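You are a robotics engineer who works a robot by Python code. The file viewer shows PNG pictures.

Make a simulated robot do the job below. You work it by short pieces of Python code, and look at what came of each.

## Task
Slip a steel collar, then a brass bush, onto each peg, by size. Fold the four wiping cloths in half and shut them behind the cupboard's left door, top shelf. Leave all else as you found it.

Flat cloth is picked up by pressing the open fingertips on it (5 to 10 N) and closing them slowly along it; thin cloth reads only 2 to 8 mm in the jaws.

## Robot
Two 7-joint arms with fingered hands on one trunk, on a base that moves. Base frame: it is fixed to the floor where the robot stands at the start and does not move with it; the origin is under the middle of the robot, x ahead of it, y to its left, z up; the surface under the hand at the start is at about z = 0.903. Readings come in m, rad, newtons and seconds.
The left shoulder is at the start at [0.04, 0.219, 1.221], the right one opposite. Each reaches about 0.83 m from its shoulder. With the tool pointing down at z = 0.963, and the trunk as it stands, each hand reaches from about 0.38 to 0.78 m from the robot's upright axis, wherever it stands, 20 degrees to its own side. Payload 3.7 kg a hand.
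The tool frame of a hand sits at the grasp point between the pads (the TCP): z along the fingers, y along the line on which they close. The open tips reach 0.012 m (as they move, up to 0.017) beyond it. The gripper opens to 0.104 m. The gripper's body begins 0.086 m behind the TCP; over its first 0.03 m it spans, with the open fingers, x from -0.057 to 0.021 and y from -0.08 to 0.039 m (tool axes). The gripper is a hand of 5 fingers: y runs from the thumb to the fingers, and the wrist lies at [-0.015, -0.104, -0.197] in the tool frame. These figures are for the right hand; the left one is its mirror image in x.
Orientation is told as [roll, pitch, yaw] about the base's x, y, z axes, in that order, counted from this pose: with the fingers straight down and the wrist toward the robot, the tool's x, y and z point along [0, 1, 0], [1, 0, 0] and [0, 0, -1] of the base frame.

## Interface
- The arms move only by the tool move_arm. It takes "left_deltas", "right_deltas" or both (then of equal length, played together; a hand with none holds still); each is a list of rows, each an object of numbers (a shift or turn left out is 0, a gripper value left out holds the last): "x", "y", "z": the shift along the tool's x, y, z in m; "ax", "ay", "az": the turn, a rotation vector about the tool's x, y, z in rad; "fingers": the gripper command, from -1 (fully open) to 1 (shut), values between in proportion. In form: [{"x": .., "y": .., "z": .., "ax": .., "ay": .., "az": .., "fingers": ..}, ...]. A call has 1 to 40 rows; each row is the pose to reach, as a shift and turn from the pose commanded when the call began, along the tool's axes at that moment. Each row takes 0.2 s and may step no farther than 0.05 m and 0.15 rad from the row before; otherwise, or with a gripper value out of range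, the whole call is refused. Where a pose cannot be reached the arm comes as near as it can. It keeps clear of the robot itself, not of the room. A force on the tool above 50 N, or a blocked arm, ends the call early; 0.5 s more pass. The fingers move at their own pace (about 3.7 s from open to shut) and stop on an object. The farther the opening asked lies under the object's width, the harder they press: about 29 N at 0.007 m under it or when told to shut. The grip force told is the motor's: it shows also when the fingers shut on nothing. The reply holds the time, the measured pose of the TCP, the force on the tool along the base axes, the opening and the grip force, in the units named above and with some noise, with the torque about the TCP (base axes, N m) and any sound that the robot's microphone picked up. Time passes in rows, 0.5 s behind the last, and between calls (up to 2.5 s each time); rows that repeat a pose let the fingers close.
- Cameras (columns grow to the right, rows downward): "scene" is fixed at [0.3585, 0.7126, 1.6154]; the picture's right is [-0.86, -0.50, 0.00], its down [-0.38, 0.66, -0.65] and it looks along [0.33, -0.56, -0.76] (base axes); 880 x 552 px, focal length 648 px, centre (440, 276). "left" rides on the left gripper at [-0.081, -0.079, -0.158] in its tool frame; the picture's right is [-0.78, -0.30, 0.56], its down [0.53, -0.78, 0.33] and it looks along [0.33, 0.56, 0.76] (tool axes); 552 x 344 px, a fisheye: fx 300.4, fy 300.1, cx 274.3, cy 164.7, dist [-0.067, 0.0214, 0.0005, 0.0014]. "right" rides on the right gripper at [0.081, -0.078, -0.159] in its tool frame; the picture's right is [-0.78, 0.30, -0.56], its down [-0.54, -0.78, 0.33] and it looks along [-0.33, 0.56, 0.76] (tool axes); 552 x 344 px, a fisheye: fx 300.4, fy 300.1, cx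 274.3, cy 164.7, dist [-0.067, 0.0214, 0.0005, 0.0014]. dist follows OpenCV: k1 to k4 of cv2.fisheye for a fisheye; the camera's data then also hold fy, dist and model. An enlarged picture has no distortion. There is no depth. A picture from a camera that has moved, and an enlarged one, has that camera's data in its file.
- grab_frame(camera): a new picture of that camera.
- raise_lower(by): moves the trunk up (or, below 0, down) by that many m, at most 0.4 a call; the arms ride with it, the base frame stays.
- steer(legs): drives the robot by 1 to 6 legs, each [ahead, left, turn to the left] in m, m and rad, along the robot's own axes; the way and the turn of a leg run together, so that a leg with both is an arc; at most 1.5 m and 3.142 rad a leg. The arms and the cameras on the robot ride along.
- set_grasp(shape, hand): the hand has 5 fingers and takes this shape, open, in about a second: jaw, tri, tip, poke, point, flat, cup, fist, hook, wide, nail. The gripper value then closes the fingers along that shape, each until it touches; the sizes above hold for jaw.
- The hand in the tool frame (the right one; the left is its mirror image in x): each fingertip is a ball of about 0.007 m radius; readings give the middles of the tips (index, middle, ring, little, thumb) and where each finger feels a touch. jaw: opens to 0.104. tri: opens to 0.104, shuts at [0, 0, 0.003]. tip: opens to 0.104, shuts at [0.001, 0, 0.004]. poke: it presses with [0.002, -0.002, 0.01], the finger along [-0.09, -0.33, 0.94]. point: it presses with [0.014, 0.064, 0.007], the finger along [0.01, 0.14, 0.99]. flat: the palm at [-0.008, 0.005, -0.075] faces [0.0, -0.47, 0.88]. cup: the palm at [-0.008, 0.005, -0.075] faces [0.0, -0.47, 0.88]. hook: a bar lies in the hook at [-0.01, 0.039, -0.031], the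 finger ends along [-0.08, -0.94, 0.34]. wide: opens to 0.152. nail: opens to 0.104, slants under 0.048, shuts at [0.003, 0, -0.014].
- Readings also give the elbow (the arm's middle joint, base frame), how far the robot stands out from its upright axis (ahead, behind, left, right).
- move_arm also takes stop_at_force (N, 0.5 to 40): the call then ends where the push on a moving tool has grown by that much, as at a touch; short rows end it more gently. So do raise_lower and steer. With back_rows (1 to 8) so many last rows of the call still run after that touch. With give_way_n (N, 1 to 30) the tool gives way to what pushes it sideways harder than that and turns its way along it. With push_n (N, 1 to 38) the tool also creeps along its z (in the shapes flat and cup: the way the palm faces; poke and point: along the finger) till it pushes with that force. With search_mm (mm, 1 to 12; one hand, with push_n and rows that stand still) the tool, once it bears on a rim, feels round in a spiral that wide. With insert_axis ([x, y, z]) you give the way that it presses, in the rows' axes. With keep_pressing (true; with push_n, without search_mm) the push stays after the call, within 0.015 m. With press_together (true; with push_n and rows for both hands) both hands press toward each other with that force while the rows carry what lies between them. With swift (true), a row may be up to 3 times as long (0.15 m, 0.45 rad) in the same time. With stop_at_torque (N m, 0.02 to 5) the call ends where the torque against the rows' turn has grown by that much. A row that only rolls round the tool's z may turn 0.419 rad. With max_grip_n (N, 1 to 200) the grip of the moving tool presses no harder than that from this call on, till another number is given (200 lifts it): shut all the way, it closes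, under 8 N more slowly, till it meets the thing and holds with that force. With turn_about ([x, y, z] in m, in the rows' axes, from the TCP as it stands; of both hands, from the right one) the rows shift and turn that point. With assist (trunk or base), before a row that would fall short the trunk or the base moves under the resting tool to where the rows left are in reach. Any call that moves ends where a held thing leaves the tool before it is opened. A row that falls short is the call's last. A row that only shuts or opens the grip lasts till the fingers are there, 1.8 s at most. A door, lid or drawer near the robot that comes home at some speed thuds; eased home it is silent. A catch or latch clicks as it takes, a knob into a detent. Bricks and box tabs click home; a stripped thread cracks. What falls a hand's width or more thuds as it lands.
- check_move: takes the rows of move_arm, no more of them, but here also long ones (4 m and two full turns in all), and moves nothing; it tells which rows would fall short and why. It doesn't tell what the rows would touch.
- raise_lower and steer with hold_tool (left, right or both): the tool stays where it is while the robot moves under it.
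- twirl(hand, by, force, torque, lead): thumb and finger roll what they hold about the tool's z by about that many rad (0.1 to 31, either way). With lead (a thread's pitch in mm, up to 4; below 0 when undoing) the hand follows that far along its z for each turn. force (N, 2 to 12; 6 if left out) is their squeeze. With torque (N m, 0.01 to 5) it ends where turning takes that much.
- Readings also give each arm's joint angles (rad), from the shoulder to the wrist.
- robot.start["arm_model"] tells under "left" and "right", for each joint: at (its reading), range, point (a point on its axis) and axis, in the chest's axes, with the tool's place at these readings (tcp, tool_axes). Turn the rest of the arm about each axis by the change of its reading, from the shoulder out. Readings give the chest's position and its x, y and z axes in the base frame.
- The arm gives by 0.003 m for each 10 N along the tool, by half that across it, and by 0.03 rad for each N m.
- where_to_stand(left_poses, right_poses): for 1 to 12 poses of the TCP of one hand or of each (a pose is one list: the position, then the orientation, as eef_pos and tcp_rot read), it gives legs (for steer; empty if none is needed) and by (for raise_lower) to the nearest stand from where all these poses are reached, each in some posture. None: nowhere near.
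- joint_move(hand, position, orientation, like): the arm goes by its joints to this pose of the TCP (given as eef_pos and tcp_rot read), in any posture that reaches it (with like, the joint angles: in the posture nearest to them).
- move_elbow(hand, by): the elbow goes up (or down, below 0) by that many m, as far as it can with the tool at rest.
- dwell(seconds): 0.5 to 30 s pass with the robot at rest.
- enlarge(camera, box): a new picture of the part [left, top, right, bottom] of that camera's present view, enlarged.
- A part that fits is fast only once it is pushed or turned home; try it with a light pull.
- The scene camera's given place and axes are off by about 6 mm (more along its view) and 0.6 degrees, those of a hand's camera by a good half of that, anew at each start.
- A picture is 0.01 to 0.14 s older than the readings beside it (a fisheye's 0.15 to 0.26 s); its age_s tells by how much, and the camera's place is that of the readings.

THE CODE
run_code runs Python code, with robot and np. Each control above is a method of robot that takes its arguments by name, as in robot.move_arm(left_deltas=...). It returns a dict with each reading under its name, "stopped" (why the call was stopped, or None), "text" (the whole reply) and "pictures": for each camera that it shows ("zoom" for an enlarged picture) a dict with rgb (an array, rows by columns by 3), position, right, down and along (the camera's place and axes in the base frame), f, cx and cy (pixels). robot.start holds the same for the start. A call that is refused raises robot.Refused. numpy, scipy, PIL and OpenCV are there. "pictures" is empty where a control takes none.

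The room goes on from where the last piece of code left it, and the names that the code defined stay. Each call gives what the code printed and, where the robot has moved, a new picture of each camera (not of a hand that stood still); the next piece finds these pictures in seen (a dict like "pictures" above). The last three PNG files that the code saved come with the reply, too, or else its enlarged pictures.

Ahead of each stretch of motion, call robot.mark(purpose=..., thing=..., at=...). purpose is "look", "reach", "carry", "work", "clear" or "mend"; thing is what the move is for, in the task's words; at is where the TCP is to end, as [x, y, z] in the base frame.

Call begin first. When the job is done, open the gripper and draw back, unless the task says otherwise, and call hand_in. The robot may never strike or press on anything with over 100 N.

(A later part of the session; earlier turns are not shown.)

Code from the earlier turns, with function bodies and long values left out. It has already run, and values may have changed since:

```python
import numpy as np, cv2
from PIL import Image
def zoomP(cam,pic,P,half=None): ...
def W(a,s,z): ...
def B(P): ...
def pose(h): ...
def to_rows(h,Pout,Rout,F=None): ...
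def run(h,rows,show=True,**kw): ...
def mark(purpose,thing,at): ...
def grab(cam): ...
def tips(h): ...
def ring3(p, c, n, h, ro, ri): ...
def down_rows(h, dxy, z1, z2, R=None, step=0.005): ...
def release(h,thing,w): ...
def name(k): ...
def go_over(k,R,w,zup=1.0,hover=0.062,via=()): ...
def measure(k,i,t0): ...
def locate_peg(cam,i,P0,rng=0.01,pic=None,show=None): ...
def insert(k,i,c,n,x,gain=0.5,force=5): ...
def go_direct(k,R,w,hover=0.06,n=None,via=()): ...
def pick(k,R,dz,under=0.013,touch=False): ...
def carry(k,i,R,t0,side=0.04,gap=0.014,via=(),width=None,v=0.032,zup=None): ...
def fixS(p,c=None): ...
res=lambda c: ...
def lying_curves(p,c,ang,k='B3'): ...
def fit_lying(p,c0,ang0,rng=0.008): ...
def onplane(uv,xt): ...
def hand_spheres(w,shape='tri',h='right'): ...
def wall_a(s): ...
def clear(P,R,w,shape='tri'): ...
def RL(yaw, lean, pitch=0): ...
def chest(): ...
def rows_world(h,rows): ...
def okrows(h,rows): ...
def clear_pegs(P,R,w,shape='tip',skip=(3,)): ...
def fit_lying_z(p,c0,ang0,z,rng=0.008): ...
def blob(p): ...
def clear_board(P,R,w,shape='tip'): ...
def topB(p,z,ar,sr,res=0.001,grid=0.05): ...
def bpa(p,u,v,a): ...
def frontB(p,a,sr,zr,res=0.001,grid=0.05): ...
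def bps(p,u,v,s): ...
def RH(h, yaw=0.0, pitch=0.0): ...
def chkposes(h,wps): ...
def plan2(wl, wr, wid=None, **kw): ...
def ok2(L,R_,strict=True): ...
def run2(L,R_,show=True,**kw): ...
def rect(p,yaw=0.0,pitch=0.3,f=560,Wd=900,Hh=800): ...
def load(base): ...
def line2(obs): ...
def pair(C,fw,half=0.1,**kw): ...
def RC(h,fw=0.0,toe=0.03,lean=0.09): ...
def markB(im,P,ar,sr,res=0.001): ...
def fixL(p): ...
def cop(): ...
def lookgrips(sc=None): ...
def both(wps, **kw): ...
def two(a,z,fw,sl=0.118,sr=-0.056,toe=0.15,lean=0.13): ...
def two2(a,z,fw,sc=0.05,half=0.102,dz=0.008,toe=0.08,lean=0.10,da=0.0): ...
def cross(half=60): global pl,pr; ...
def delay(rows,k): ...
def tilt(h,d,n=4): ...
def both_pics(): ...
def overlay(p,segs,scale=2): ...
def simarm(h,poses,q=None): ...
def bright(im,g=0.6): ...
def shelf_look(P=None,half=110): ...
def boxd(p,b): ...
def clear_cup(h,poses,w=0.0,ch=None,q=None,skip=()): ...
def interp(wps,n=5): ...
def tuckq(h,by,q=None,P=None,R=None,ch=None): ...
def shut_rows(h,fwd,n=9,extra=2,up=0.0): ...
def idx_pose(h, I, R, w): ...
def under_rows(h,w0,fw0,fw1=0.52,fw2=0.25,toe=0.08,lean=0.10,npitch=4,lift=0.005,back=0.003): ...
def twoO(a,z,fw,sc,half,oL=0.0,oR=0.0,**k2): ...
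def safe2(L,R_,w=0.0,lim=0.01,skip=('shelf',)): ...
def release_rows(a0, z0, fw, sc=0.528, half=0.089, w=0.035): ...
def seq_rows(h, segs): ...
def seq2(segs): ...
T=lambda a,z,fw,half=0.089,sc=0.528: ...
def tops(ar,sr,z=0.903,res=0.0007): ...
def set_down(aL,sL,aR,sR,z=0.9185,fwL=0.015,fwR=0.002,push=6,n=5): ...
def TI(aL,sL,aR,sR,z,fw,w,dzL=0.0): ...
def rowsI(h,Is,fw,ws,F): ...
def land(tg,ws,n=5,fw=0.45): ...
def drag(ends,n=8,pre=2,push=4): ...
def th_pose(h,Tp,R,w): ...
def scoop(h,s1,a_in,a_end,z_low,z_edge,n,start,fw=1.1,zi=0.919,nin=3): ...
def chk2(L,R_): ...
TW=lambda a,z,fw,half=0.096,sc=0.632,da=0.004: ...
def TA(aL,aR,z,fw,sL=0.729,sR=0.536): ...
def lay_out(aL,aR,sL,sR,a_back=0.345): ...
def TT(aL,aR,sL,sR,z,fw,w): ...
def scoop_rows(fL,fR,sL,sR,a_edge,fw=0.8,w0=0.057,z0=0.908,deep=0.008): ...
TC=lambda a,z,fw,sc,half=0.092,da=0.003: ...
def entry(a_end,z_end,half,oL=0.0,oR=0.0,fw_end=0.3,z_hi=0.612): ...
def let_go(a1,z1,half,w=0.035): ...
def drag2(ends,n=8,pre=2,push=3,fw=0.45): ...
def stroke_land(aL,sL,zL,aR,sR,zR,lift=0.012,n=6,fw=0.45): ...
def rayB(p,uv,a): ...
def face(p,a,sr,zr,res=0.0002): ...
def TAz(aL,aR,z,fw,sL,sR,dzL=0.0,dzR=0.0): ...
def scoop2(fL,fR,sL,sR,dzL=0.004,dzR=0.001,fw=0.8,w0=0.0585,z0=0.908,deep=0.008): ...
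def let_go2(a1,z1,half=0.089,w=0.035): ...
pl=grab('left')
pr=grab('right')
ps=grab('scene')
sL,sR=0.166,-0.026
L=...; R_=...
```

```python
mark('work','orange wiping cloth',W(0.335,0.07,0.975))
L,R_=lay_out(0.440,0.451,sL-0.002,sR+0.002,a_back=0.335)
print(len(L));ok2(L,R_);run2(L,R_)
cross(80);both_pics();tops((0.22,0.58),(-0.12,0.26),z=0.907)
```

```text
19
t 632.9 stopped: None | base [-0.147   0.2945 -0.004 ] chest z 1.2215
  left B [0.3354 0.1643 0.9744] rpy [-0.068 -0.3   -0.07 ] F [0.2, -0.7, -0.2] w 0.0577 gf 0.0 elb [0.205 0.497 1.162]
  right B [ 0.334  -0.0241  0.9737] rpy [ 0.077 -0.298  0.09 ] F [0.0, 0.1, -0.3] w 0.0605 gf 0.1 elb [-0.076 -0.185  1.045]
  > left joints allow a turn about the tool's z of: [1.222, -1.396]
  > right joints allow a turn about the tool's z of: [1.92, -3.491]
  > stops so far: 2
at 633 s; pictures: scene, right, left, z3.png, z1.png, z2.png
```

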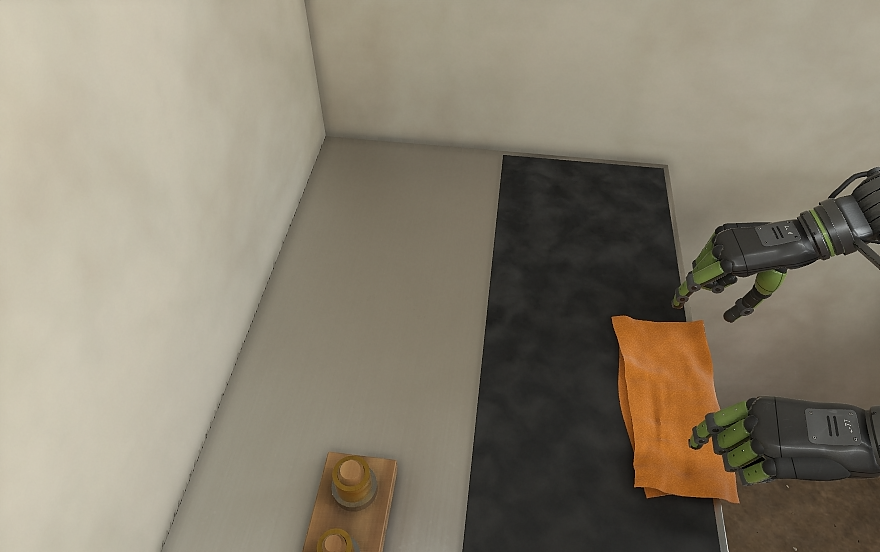

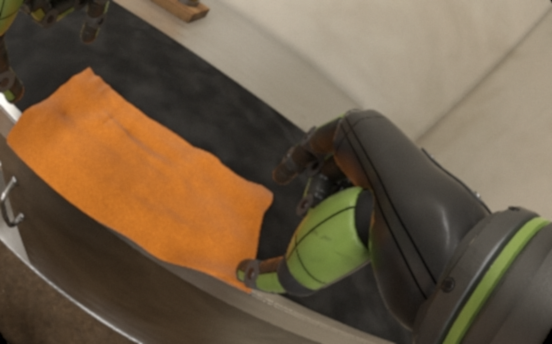

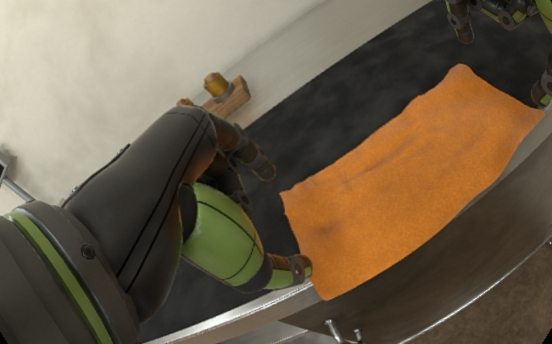

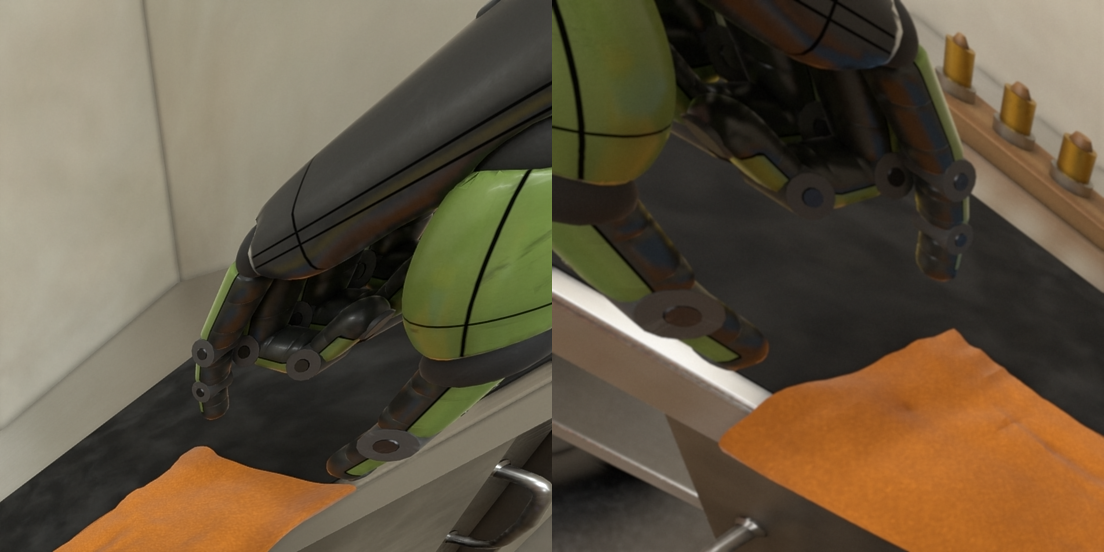

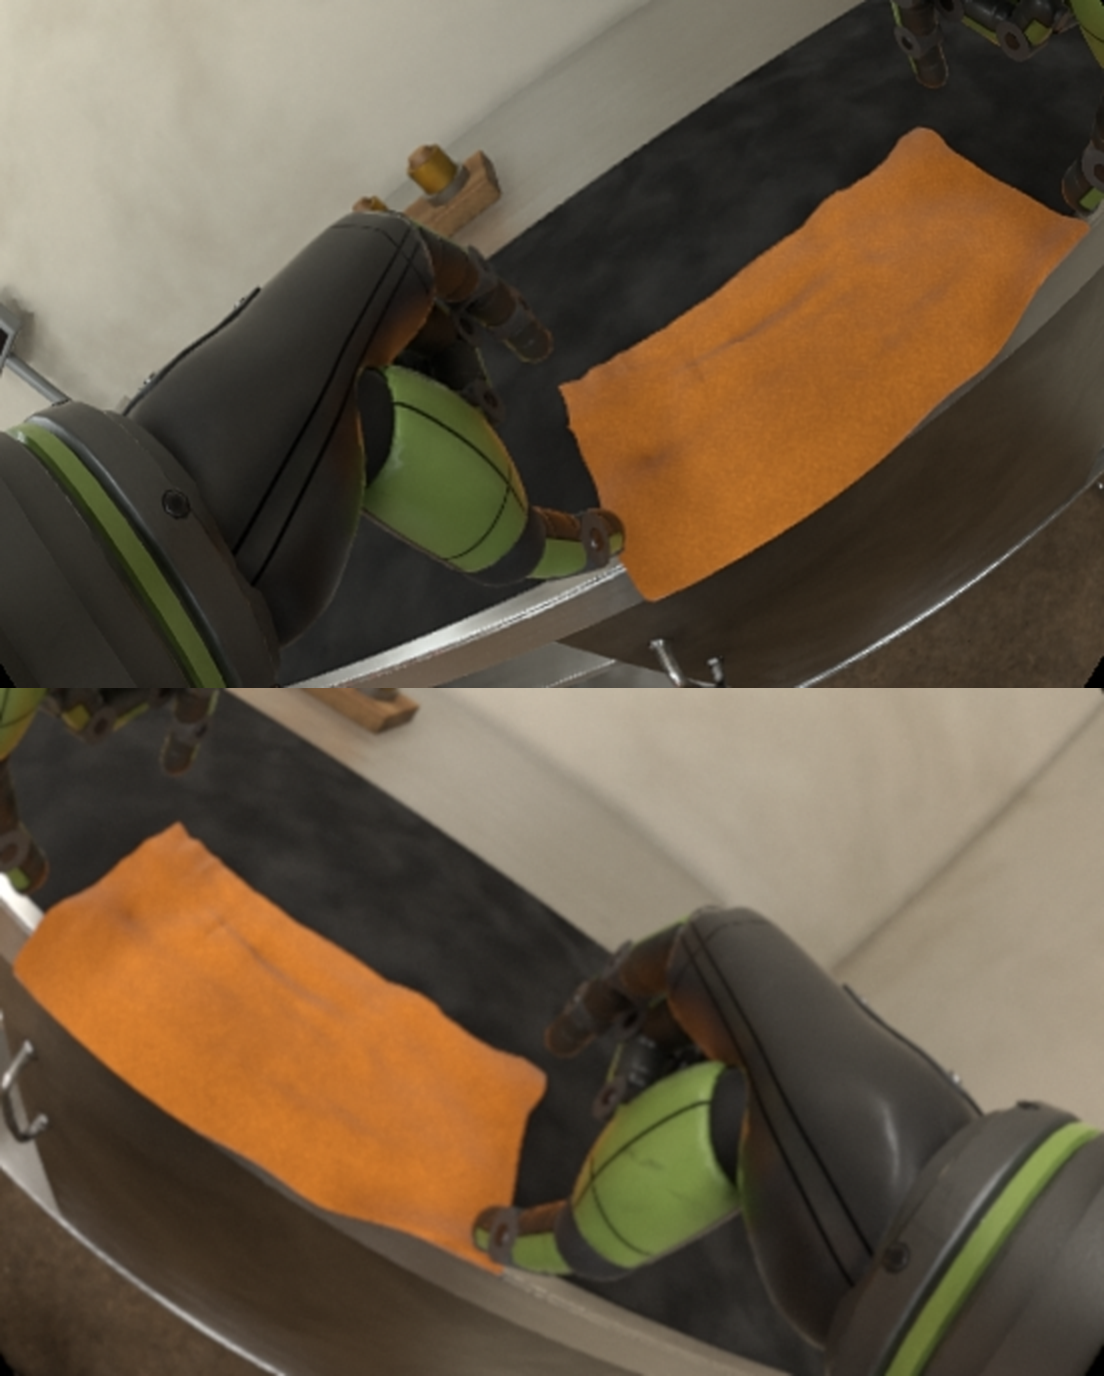

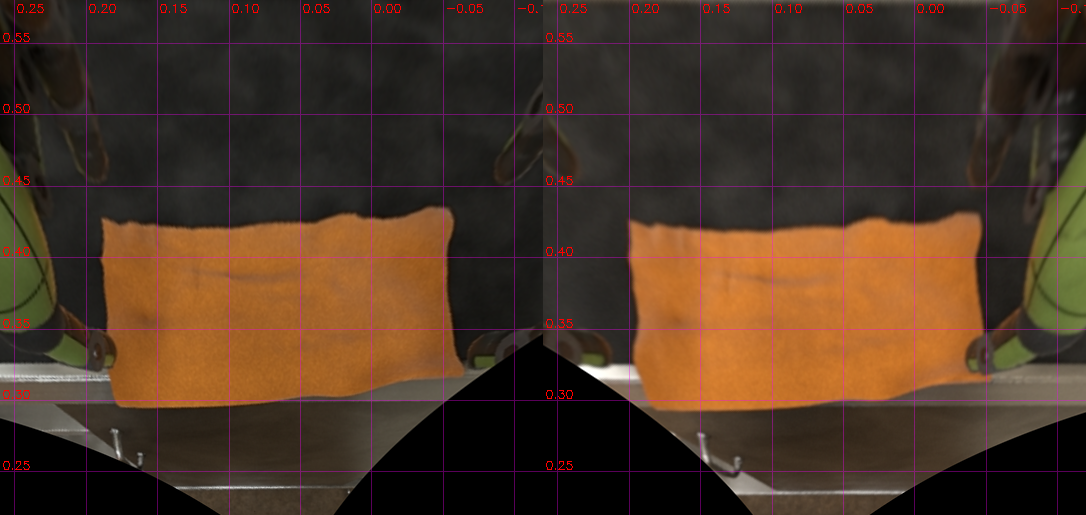

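```python
mark('work','orange wiping cloth',W(0.30,-0.025,0.893))
RR45=RC('right',0.45,0.08,0.10);RL11=RC('left',1.1,0.08,0.10)
w1=(W(0.285,0.163,0.945),RC('left',0.7,0.08,0.10)),(idx_pose('right',W(0.364,-0.022,0.945),RR45,0.078),RR45)
w2=(th_pose('left',W(0.272,0.158,0.853),RL11,0.078),RL11),(idx_pose('right',W(0.364,-0.022,0.9115),RR45,0.078),RR45)
L,R_=seq2([([w1,w2],dict(v=0.02,acc=0.008,blend=0.015),0.078)])
print(len(L))
for h,rows in (('left',L),('right',R_)):
    for P,R in rows_world(h,rows):
        print(h,B(P+R@np.array([0,0.0465,0.0035])).round(3),B(P+R@np.array([0,-0.0465,0.003])).round(3))
ok2(L,R_);run2(L,R_)
h='right';I0=tips(h)[0];P0,R0=pose(h);d=W(0.340,-0.022,I0[2])-I0
ts=[0]*3+list((1-np.cos(np.pi*np.arange(1,6)/5))/2)
rows=to_rows(h,[P0+d*t for t in ts],[R0]*len(ts));okrows(h,rows)
run(h,rows,push_n=6,insert_axis=[0,-float(np.sin(0.45)),float(np.cos(0.45))])
for h in ('left','right'): print(h,B(tips(h)[0]).round(4),B(tips(h)[4]).round(4))
cross(70);both_pics()
ps=grab('scene');Image.fromarray(topB(fixS(ps),0.906,(0.24,0.50),(-0.12,0.28),0.0005)).save('z2.png')
```

```text
10
left [0.378 0.161 0.984] [0.29  0.167 0.955]
left [0.37  0.161 0.982] [0.283 0.167 0.948]
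left [0.355 0.16  0.979] [0.273 0.167 0.937]
left [0.339 0.16  0.976] [0.262 0.166 0.925]
left [0.326 0.159 0.971] [0.255 0.166 0.912]
left [0.321 0.157 0.963] [0.257 0.164 0.896]
left [0.319 0.155 0.953] [0.262 0.162 0.879]
left [0.317 0.153 0.943] [0.268 0.16  0.865]
left [0.315 0.151 0.937] [0.271 0.158 0.856]
left [0.315 0.151 0.935] [0.272 0.158 0.853]
right [ 0.379 -0.02   0.983] [ 0.29  -0.028  0.955]
right [ 0.377 -0.02   0.978] [ 0.289 -0.028  0.95 ]
right [ 0.374 -0.021  0.971] [ 0.287 -0.029  0.94 ]
right [ 0.371 -0.022  0.962] [ 0.285 -0.03   0.927]
right [ 0.367 -0.022  0.951] [ 0.282 -0.031  0.913]
right [ 0.364 -0.023  0.939] [ 0.281 -0.031  0.899]
right [ 0.364 -0.023  0.927] [ 0.28  -0.031  0.887]
right [ 0.364 -0.023  0.918] [ 0.28  -0.031  0.878]
right [ 0.364 -0.023  0.913] [ 0.28  -0.031  0.873]
right [ 0.364 -0.023  0.911] [ 0.28  -0.031  0.872]
t 635.4 stopped: None | base [-0.147   0.2945 -0.004 ] chest z 1.2222
  left B [0.2903 0.1539 0.8958] rpy [ 0.049 -1.098 -0.159] F [0.0, -0.7, -0.3] w 0.0784 gf 0.1 elb [0.126 0.458 1.015]
  right B [ 0.3205 -0.0266  0.8943] rpy [ 0.061 -0.447  0.097] F [0.3, 0.0, -0.4] w 0.0796 gf 0.0 elb [-0.137 -0.152  1.004]
  > left joints allow a turn about the tool's z of: [2.094, -0.524]
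  > right joints allow a turn about the tool's z of: [1.571, -0.349]
  > stops so far: 2
t 637.5 stopped: None | base [-0.147   0.2945 -0.004 ] chest z 1.2222
  right B [ 0.2999 -0.0267  0.889 ] rpy [ 0.059 -0.463  0.097] F [3.5, 1.0, 6.4] w 0.08 gf 0.1 elb [-0.16  -0.149  1.006]
  > right joints allow a turn about the tool's z of: [1.396, -0.349]
  > stops so far: 2
left [0.3149 0.1503 0.9353] [0.271  0.157  0.8531]
right [ 0.3453 -0.0228  0.9086] [ 0.2605 -0.0304  0.8659]
at 638 s; pictures: scene, right, left, z3.png, z1.png, z2.png
```

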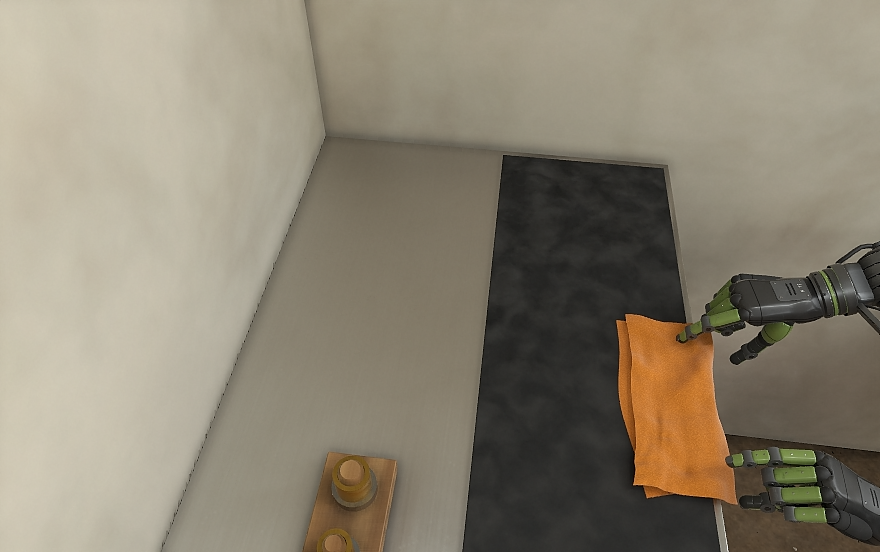

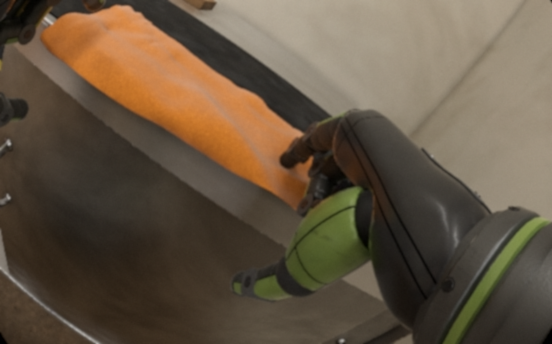

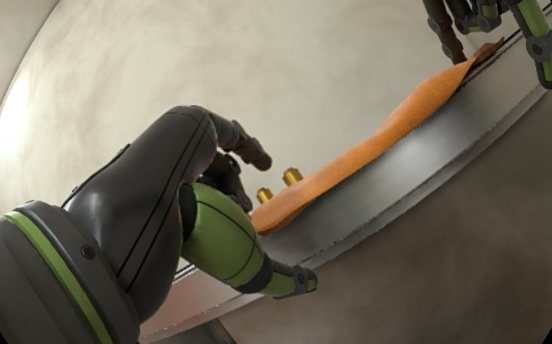

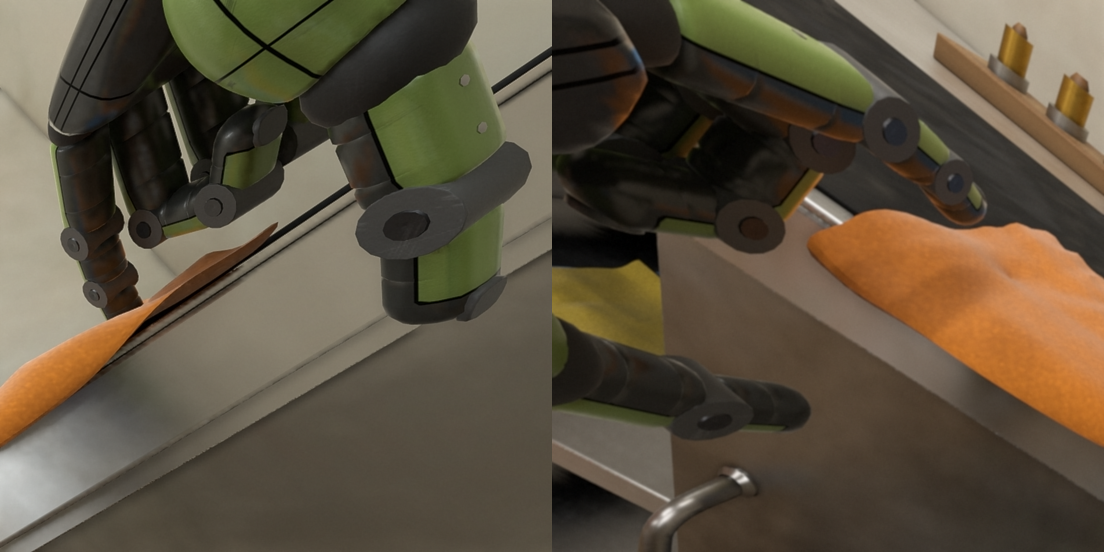

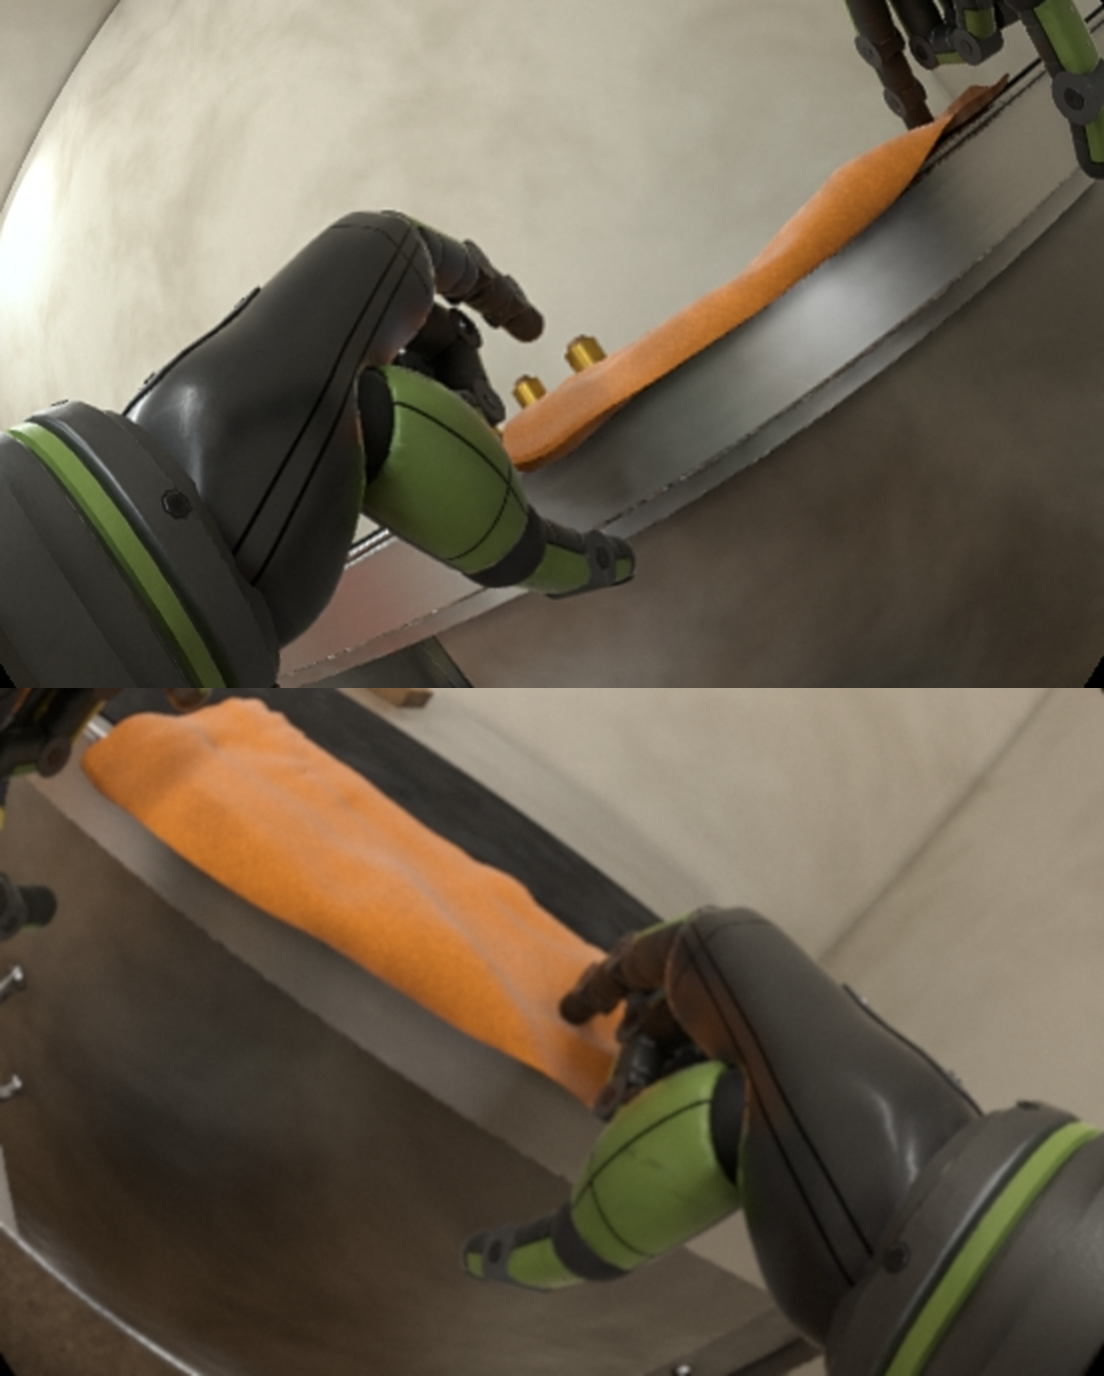

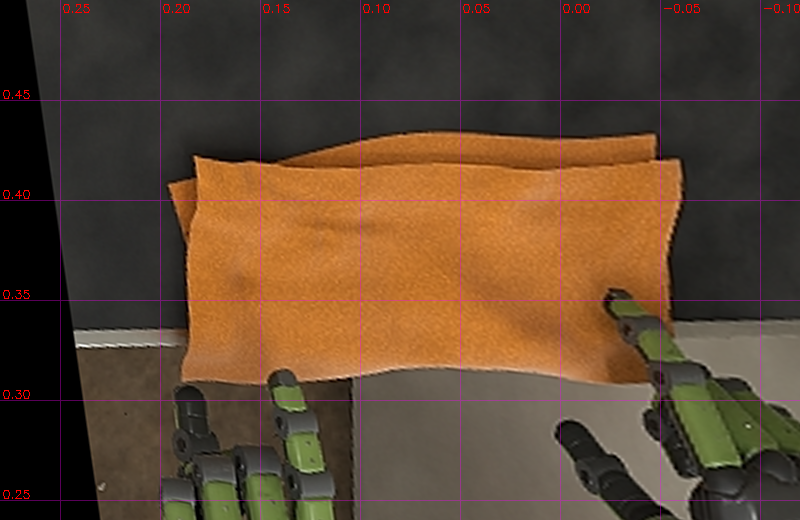

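```python
mark('reach','orange wiping cloth',W(0.296,-0.022,0.897))
RR52=RC('right',0.52,0.08,0.10);RR11=RC('right',1.1,0.08,0.10)
rows=seq_rows('right',[([(idx_pose('right',W(0.347,-0.022,0.932),RR52,0.078),RR52),(th_pose('right',W(0.283,-0.024,0.859),RR11,0.078),RR11)],dict(v=0.02,acc=0.008,blend=0.01),None)])
okrows('right',rows);run('right',rows)
for h in ('left','right'): print(h,B(tips(h)[0]).round(4),B(tips(h)[4]).round(4))
cross(60);both_pics()
a_=zoomP('left',pl,W(0.305,0.155,0.89),65);b_=zoomP('right',pr,W(0.305,-0.023,0.895),65)
Image.fromarray(np.hstack([face(a_,0.3,(0.105,0.205),(0.855,0.945)),face(b_,0.303,(-0.075,0.025),(0.855,0.945))])).save('z2.png')
```

```text
t 639.8 stopped: None | base [-0.147   0.2945 -0.004 ] chest z 1.2222
  right B [ 0.299  -0.0202  0.8974] rpy [-0.05  -1.08   0.183] F [-0.2, -0.8, -1.2] w 0.0784 gf 0.0 elb [-0.207 -0.075  0.962]
  > right joints allow a turn about the tool's z of: [0.698, -3.84]
  > stops so far: 2
left [0.3145 0.1502 0.9353] [0.2706 0.157  0.8531]
right [ 0.3236 -0.0159  0.9351] [ 0.2805 -0.0239  0.8556]
at 640 s; pictures: scene, right, z3.png, z1.png, z2.png
```

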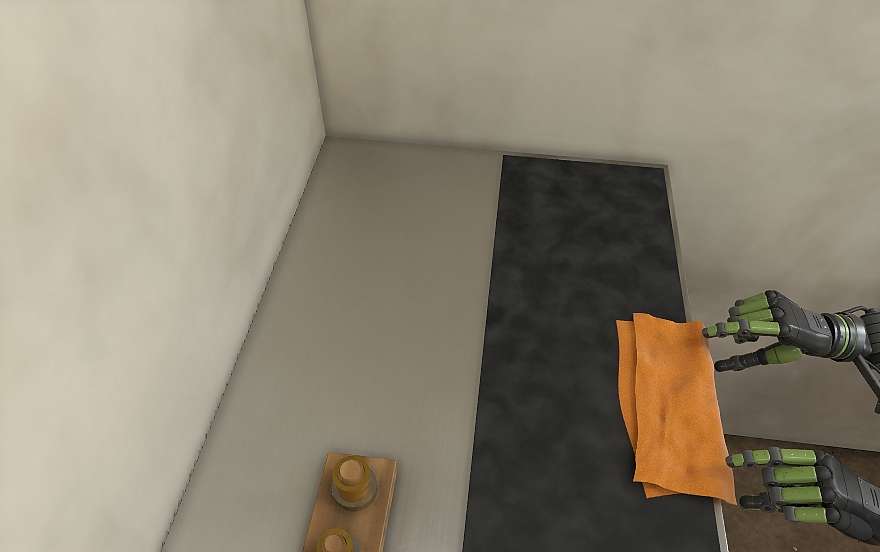

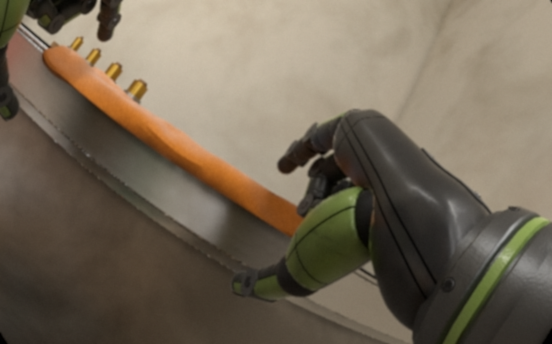

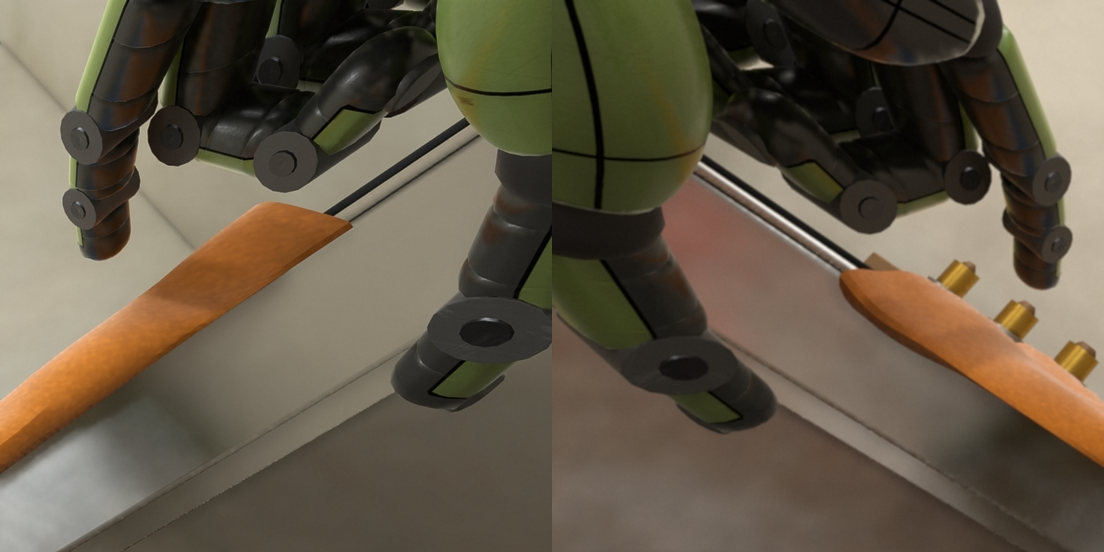

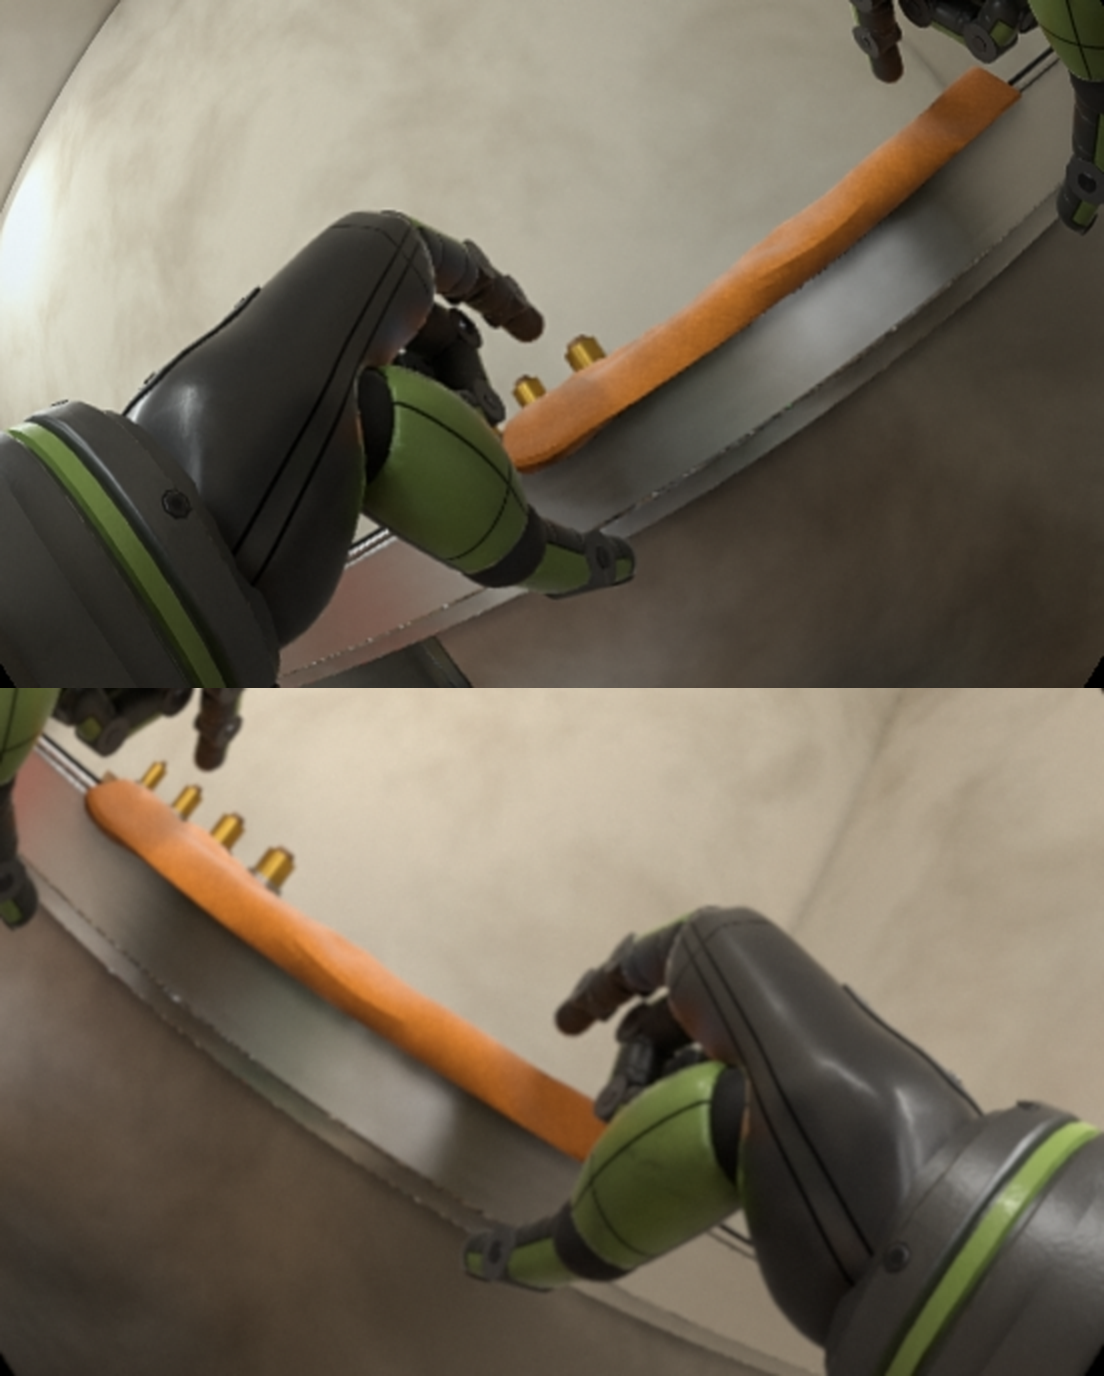

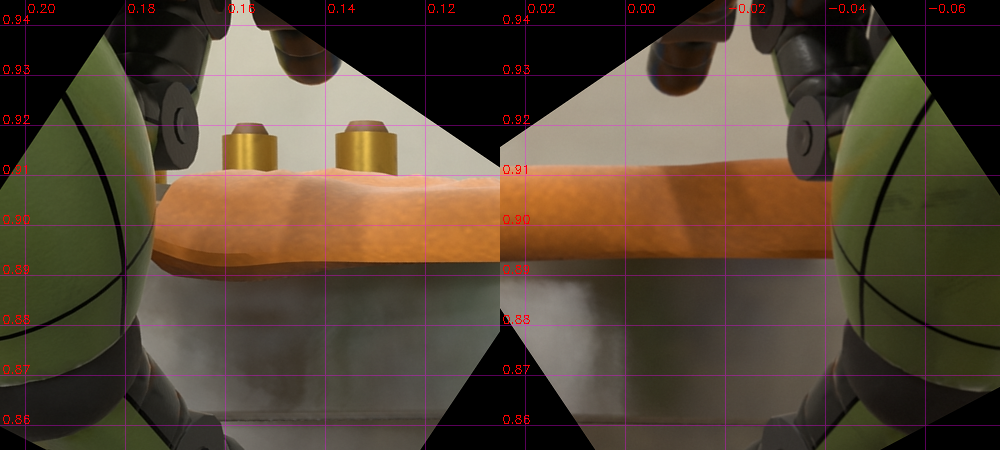

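```python
mark('reach','orange wiping cloth',W(0.311,0.062,0.916))
L=scoop('left',0.154,0.309,0.310,0.866,0.889,17,1,zi=0.924);R_=scoop('right',-0.031,0.310,0.312,0.866,0.893,17,1,zi=0.922)
ok2(L,R_);run2(L,R_,max_grip_n=12)
for h in ('left','right'): print(h,B(tips(h)[0]).round(4),B(tips(h)[4]).round(4))
cross(50);both_pics()
ps=grab('scene');z_=zoomP('scene',ps,W(0.36,0.07,0.91),110);Image.fromarray(topB(fixS(z_),0.908,(0.24,0.50),(-0.12,0.28),0.0004)).save('z2.png')
```

```text
t 643.7 stopped: None | base [-0.147   0.2945 -0.004 ] chest z 1.2225
  left B [0.3107 0.1539 0.9183] rpy [ 0.065 -1.091 -0.172] F [0.1, -0.7, -0.1] w 0.0 gf 12.2 elb [0.07  0.485 0.961]
  right B [ 0.3128 -0.0311  0.9165] rpy [-0.05  -1.086  0.183] F [0.1, -0.4, -1.3] w 0.0 gf 11.8 elb [-0.196 -0.086  0.965]
  > left joints allow a turn about the tool's z of: [2.618, -0.349]
  > right joints allow a turn about the tool's z of: [0.698, -3.84]
  > stops so far: 2
left [0.3157 0.1514 0.9206] [0.3102 0.1543 0.9088]
right [ 0.3175 -0.0284  0.9176] [ 0.3124 -0.0325  0.9065]
at 644 s; pictures: scene, right, left, z3.png, z1.png, z2.png
```

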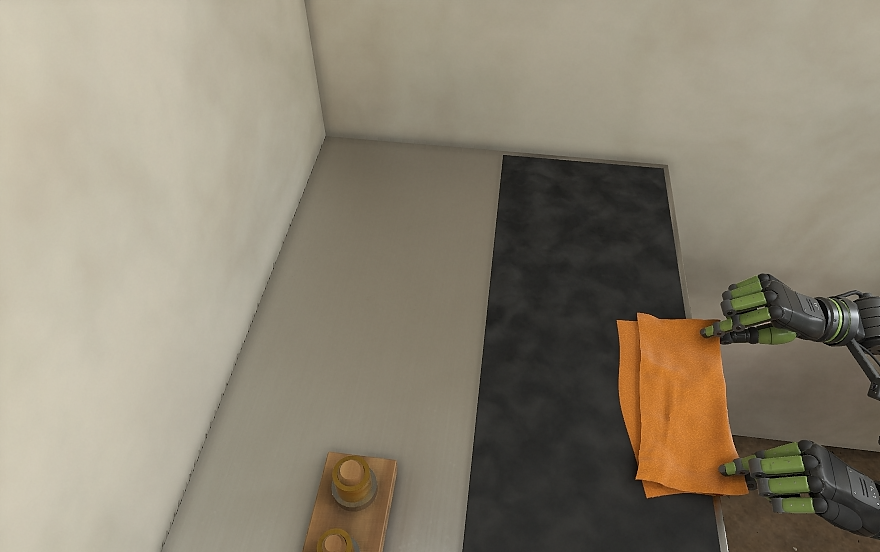

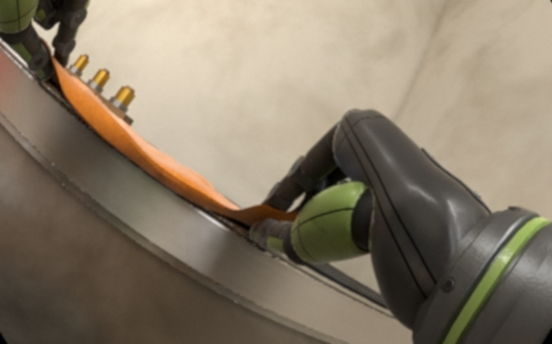

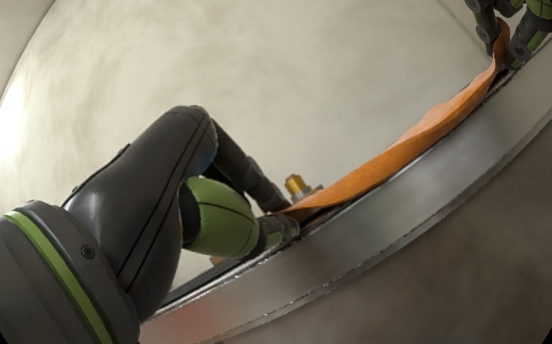

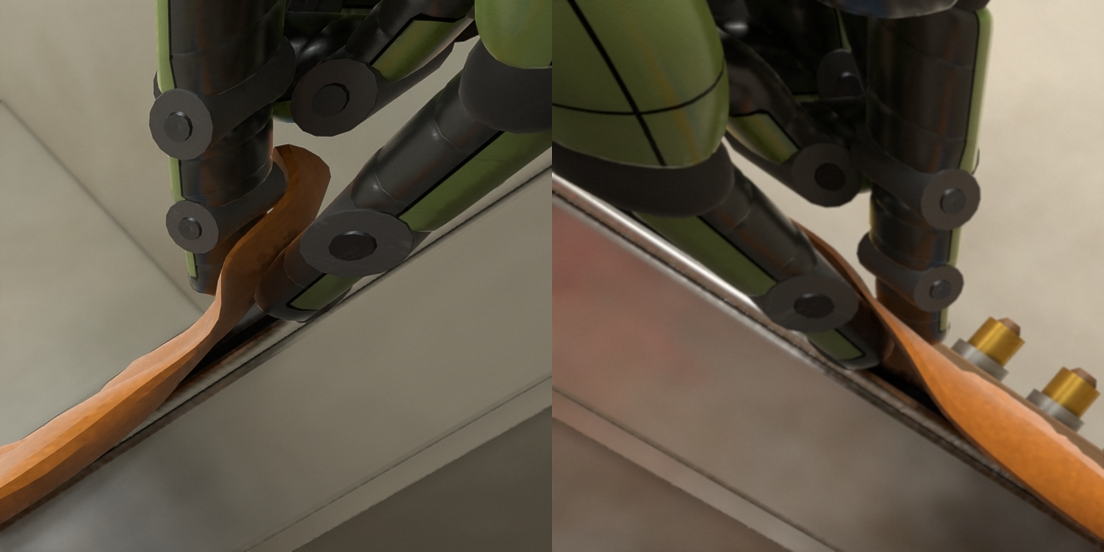

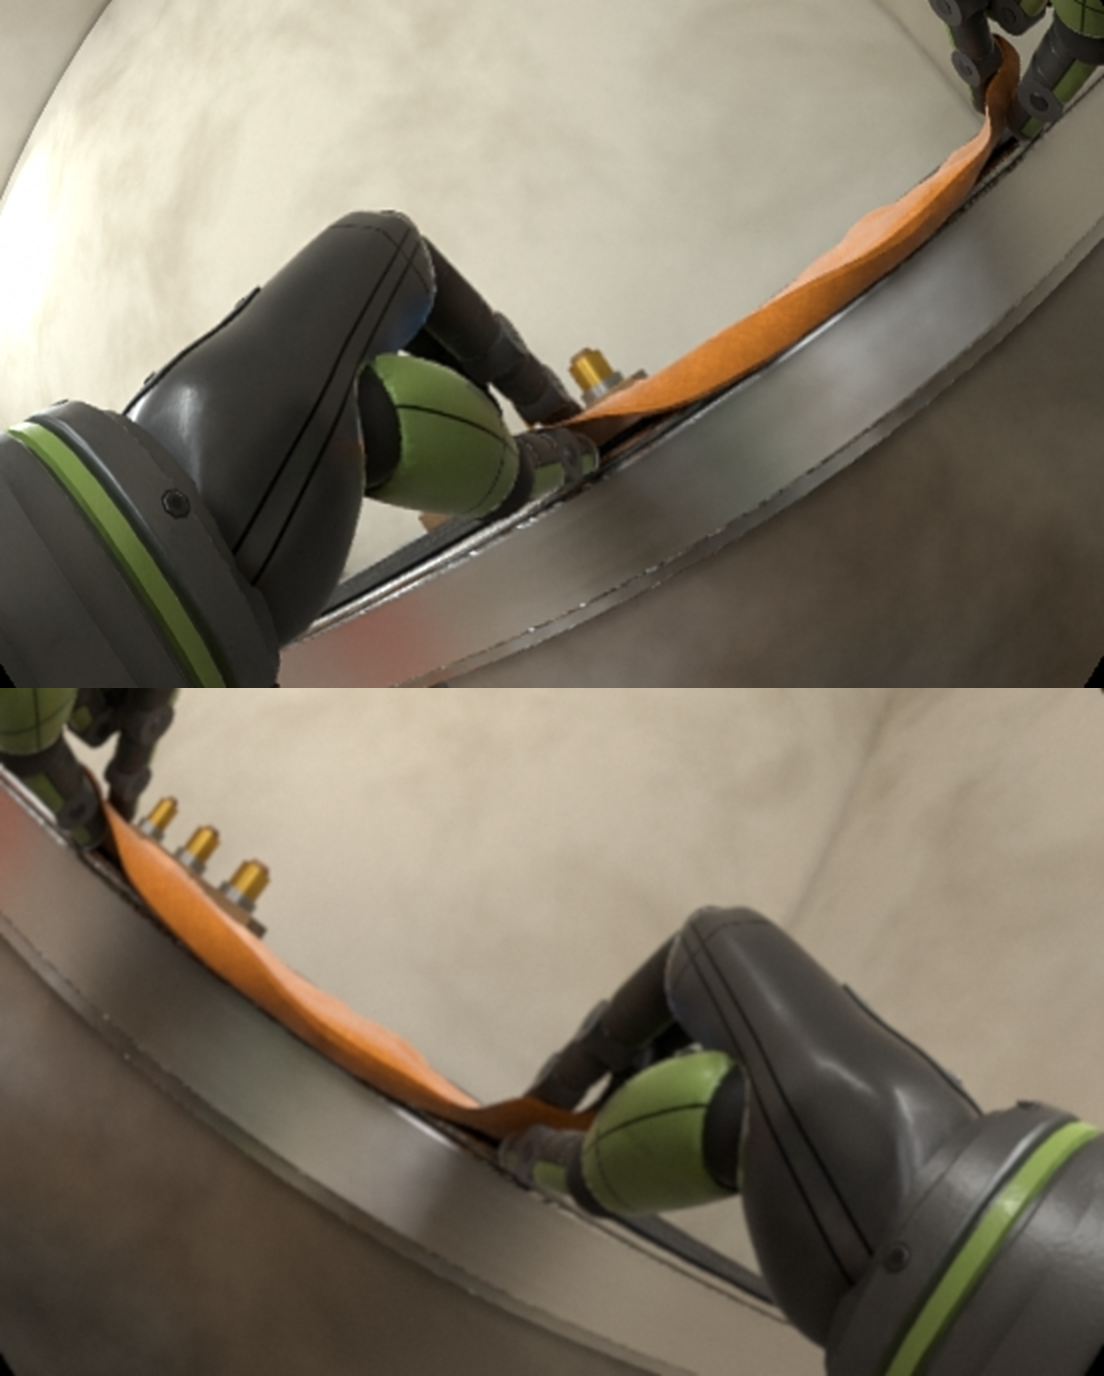

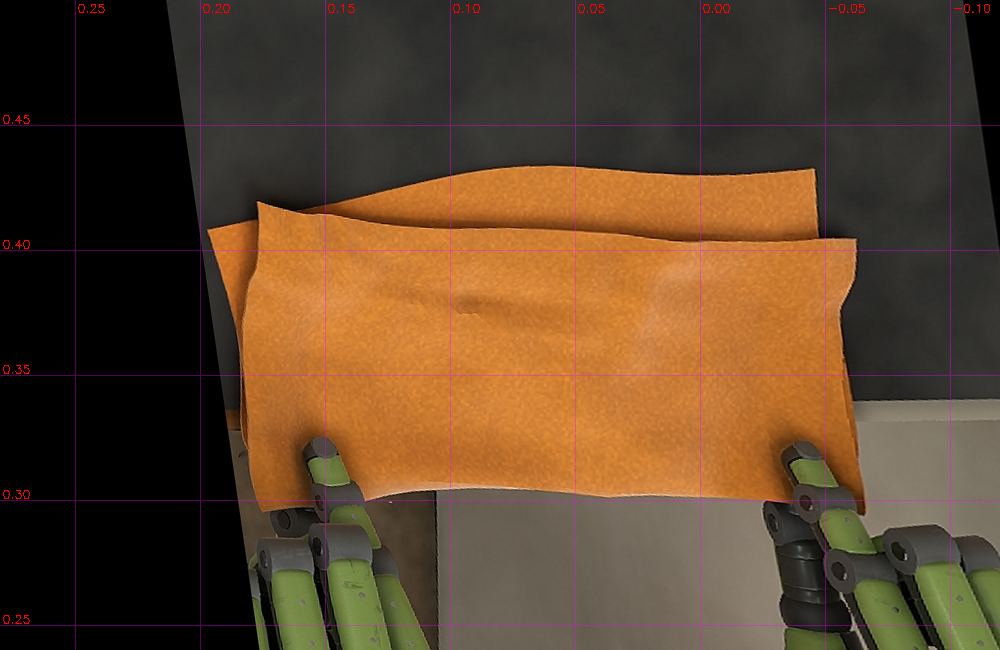

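```python
mark('carry','orange wiping cloth',W(0.262,0.289,0.94))
L,R_=seq2([([TC(0.306,0.957,0.82,0.0615,0.0935,0.0),TC(0.276,0.975,0.52,0.09,0.0945,0.001),TC(0.266,0.957,0.45,0.19,0.0945),TC(0.261,0.94,0.47,0.289,0.0945)],dict(v=0.024,acc=0.006,blend=0.03),None)])
print(len(L));ok2(L,R_);run2(L,R_)
cross(90);both_pics()
```

```text
18
t 648.4 stopped: None | base [-0.147   0.2945 -0.004 ] chest z 1.2227
  left B [0.264  0.3832 0.9387] rpy [-0.063 -0.464 -0.081] F [-0.1, -0.7, -0.2] w 0.0 gf 12.6 elb [0.006 0.695 0.987]
  right B [0.2585 0.1945 0.9388] rpy [ 0.057 -0.473  0.093] F [0.2, -0.1, -0.6] w 0.0 gf 11.7 elb [-0.127  0.009  0.913]
  > left joints allow a turn about the tool's z of: [5.585, -1.222]
  > right joints allow a turn about the tool's z of: [0.524, -5.585]
  > stops so far: 2
at 649 s; pictures: scene, right, left, z3.png, z1.png
```

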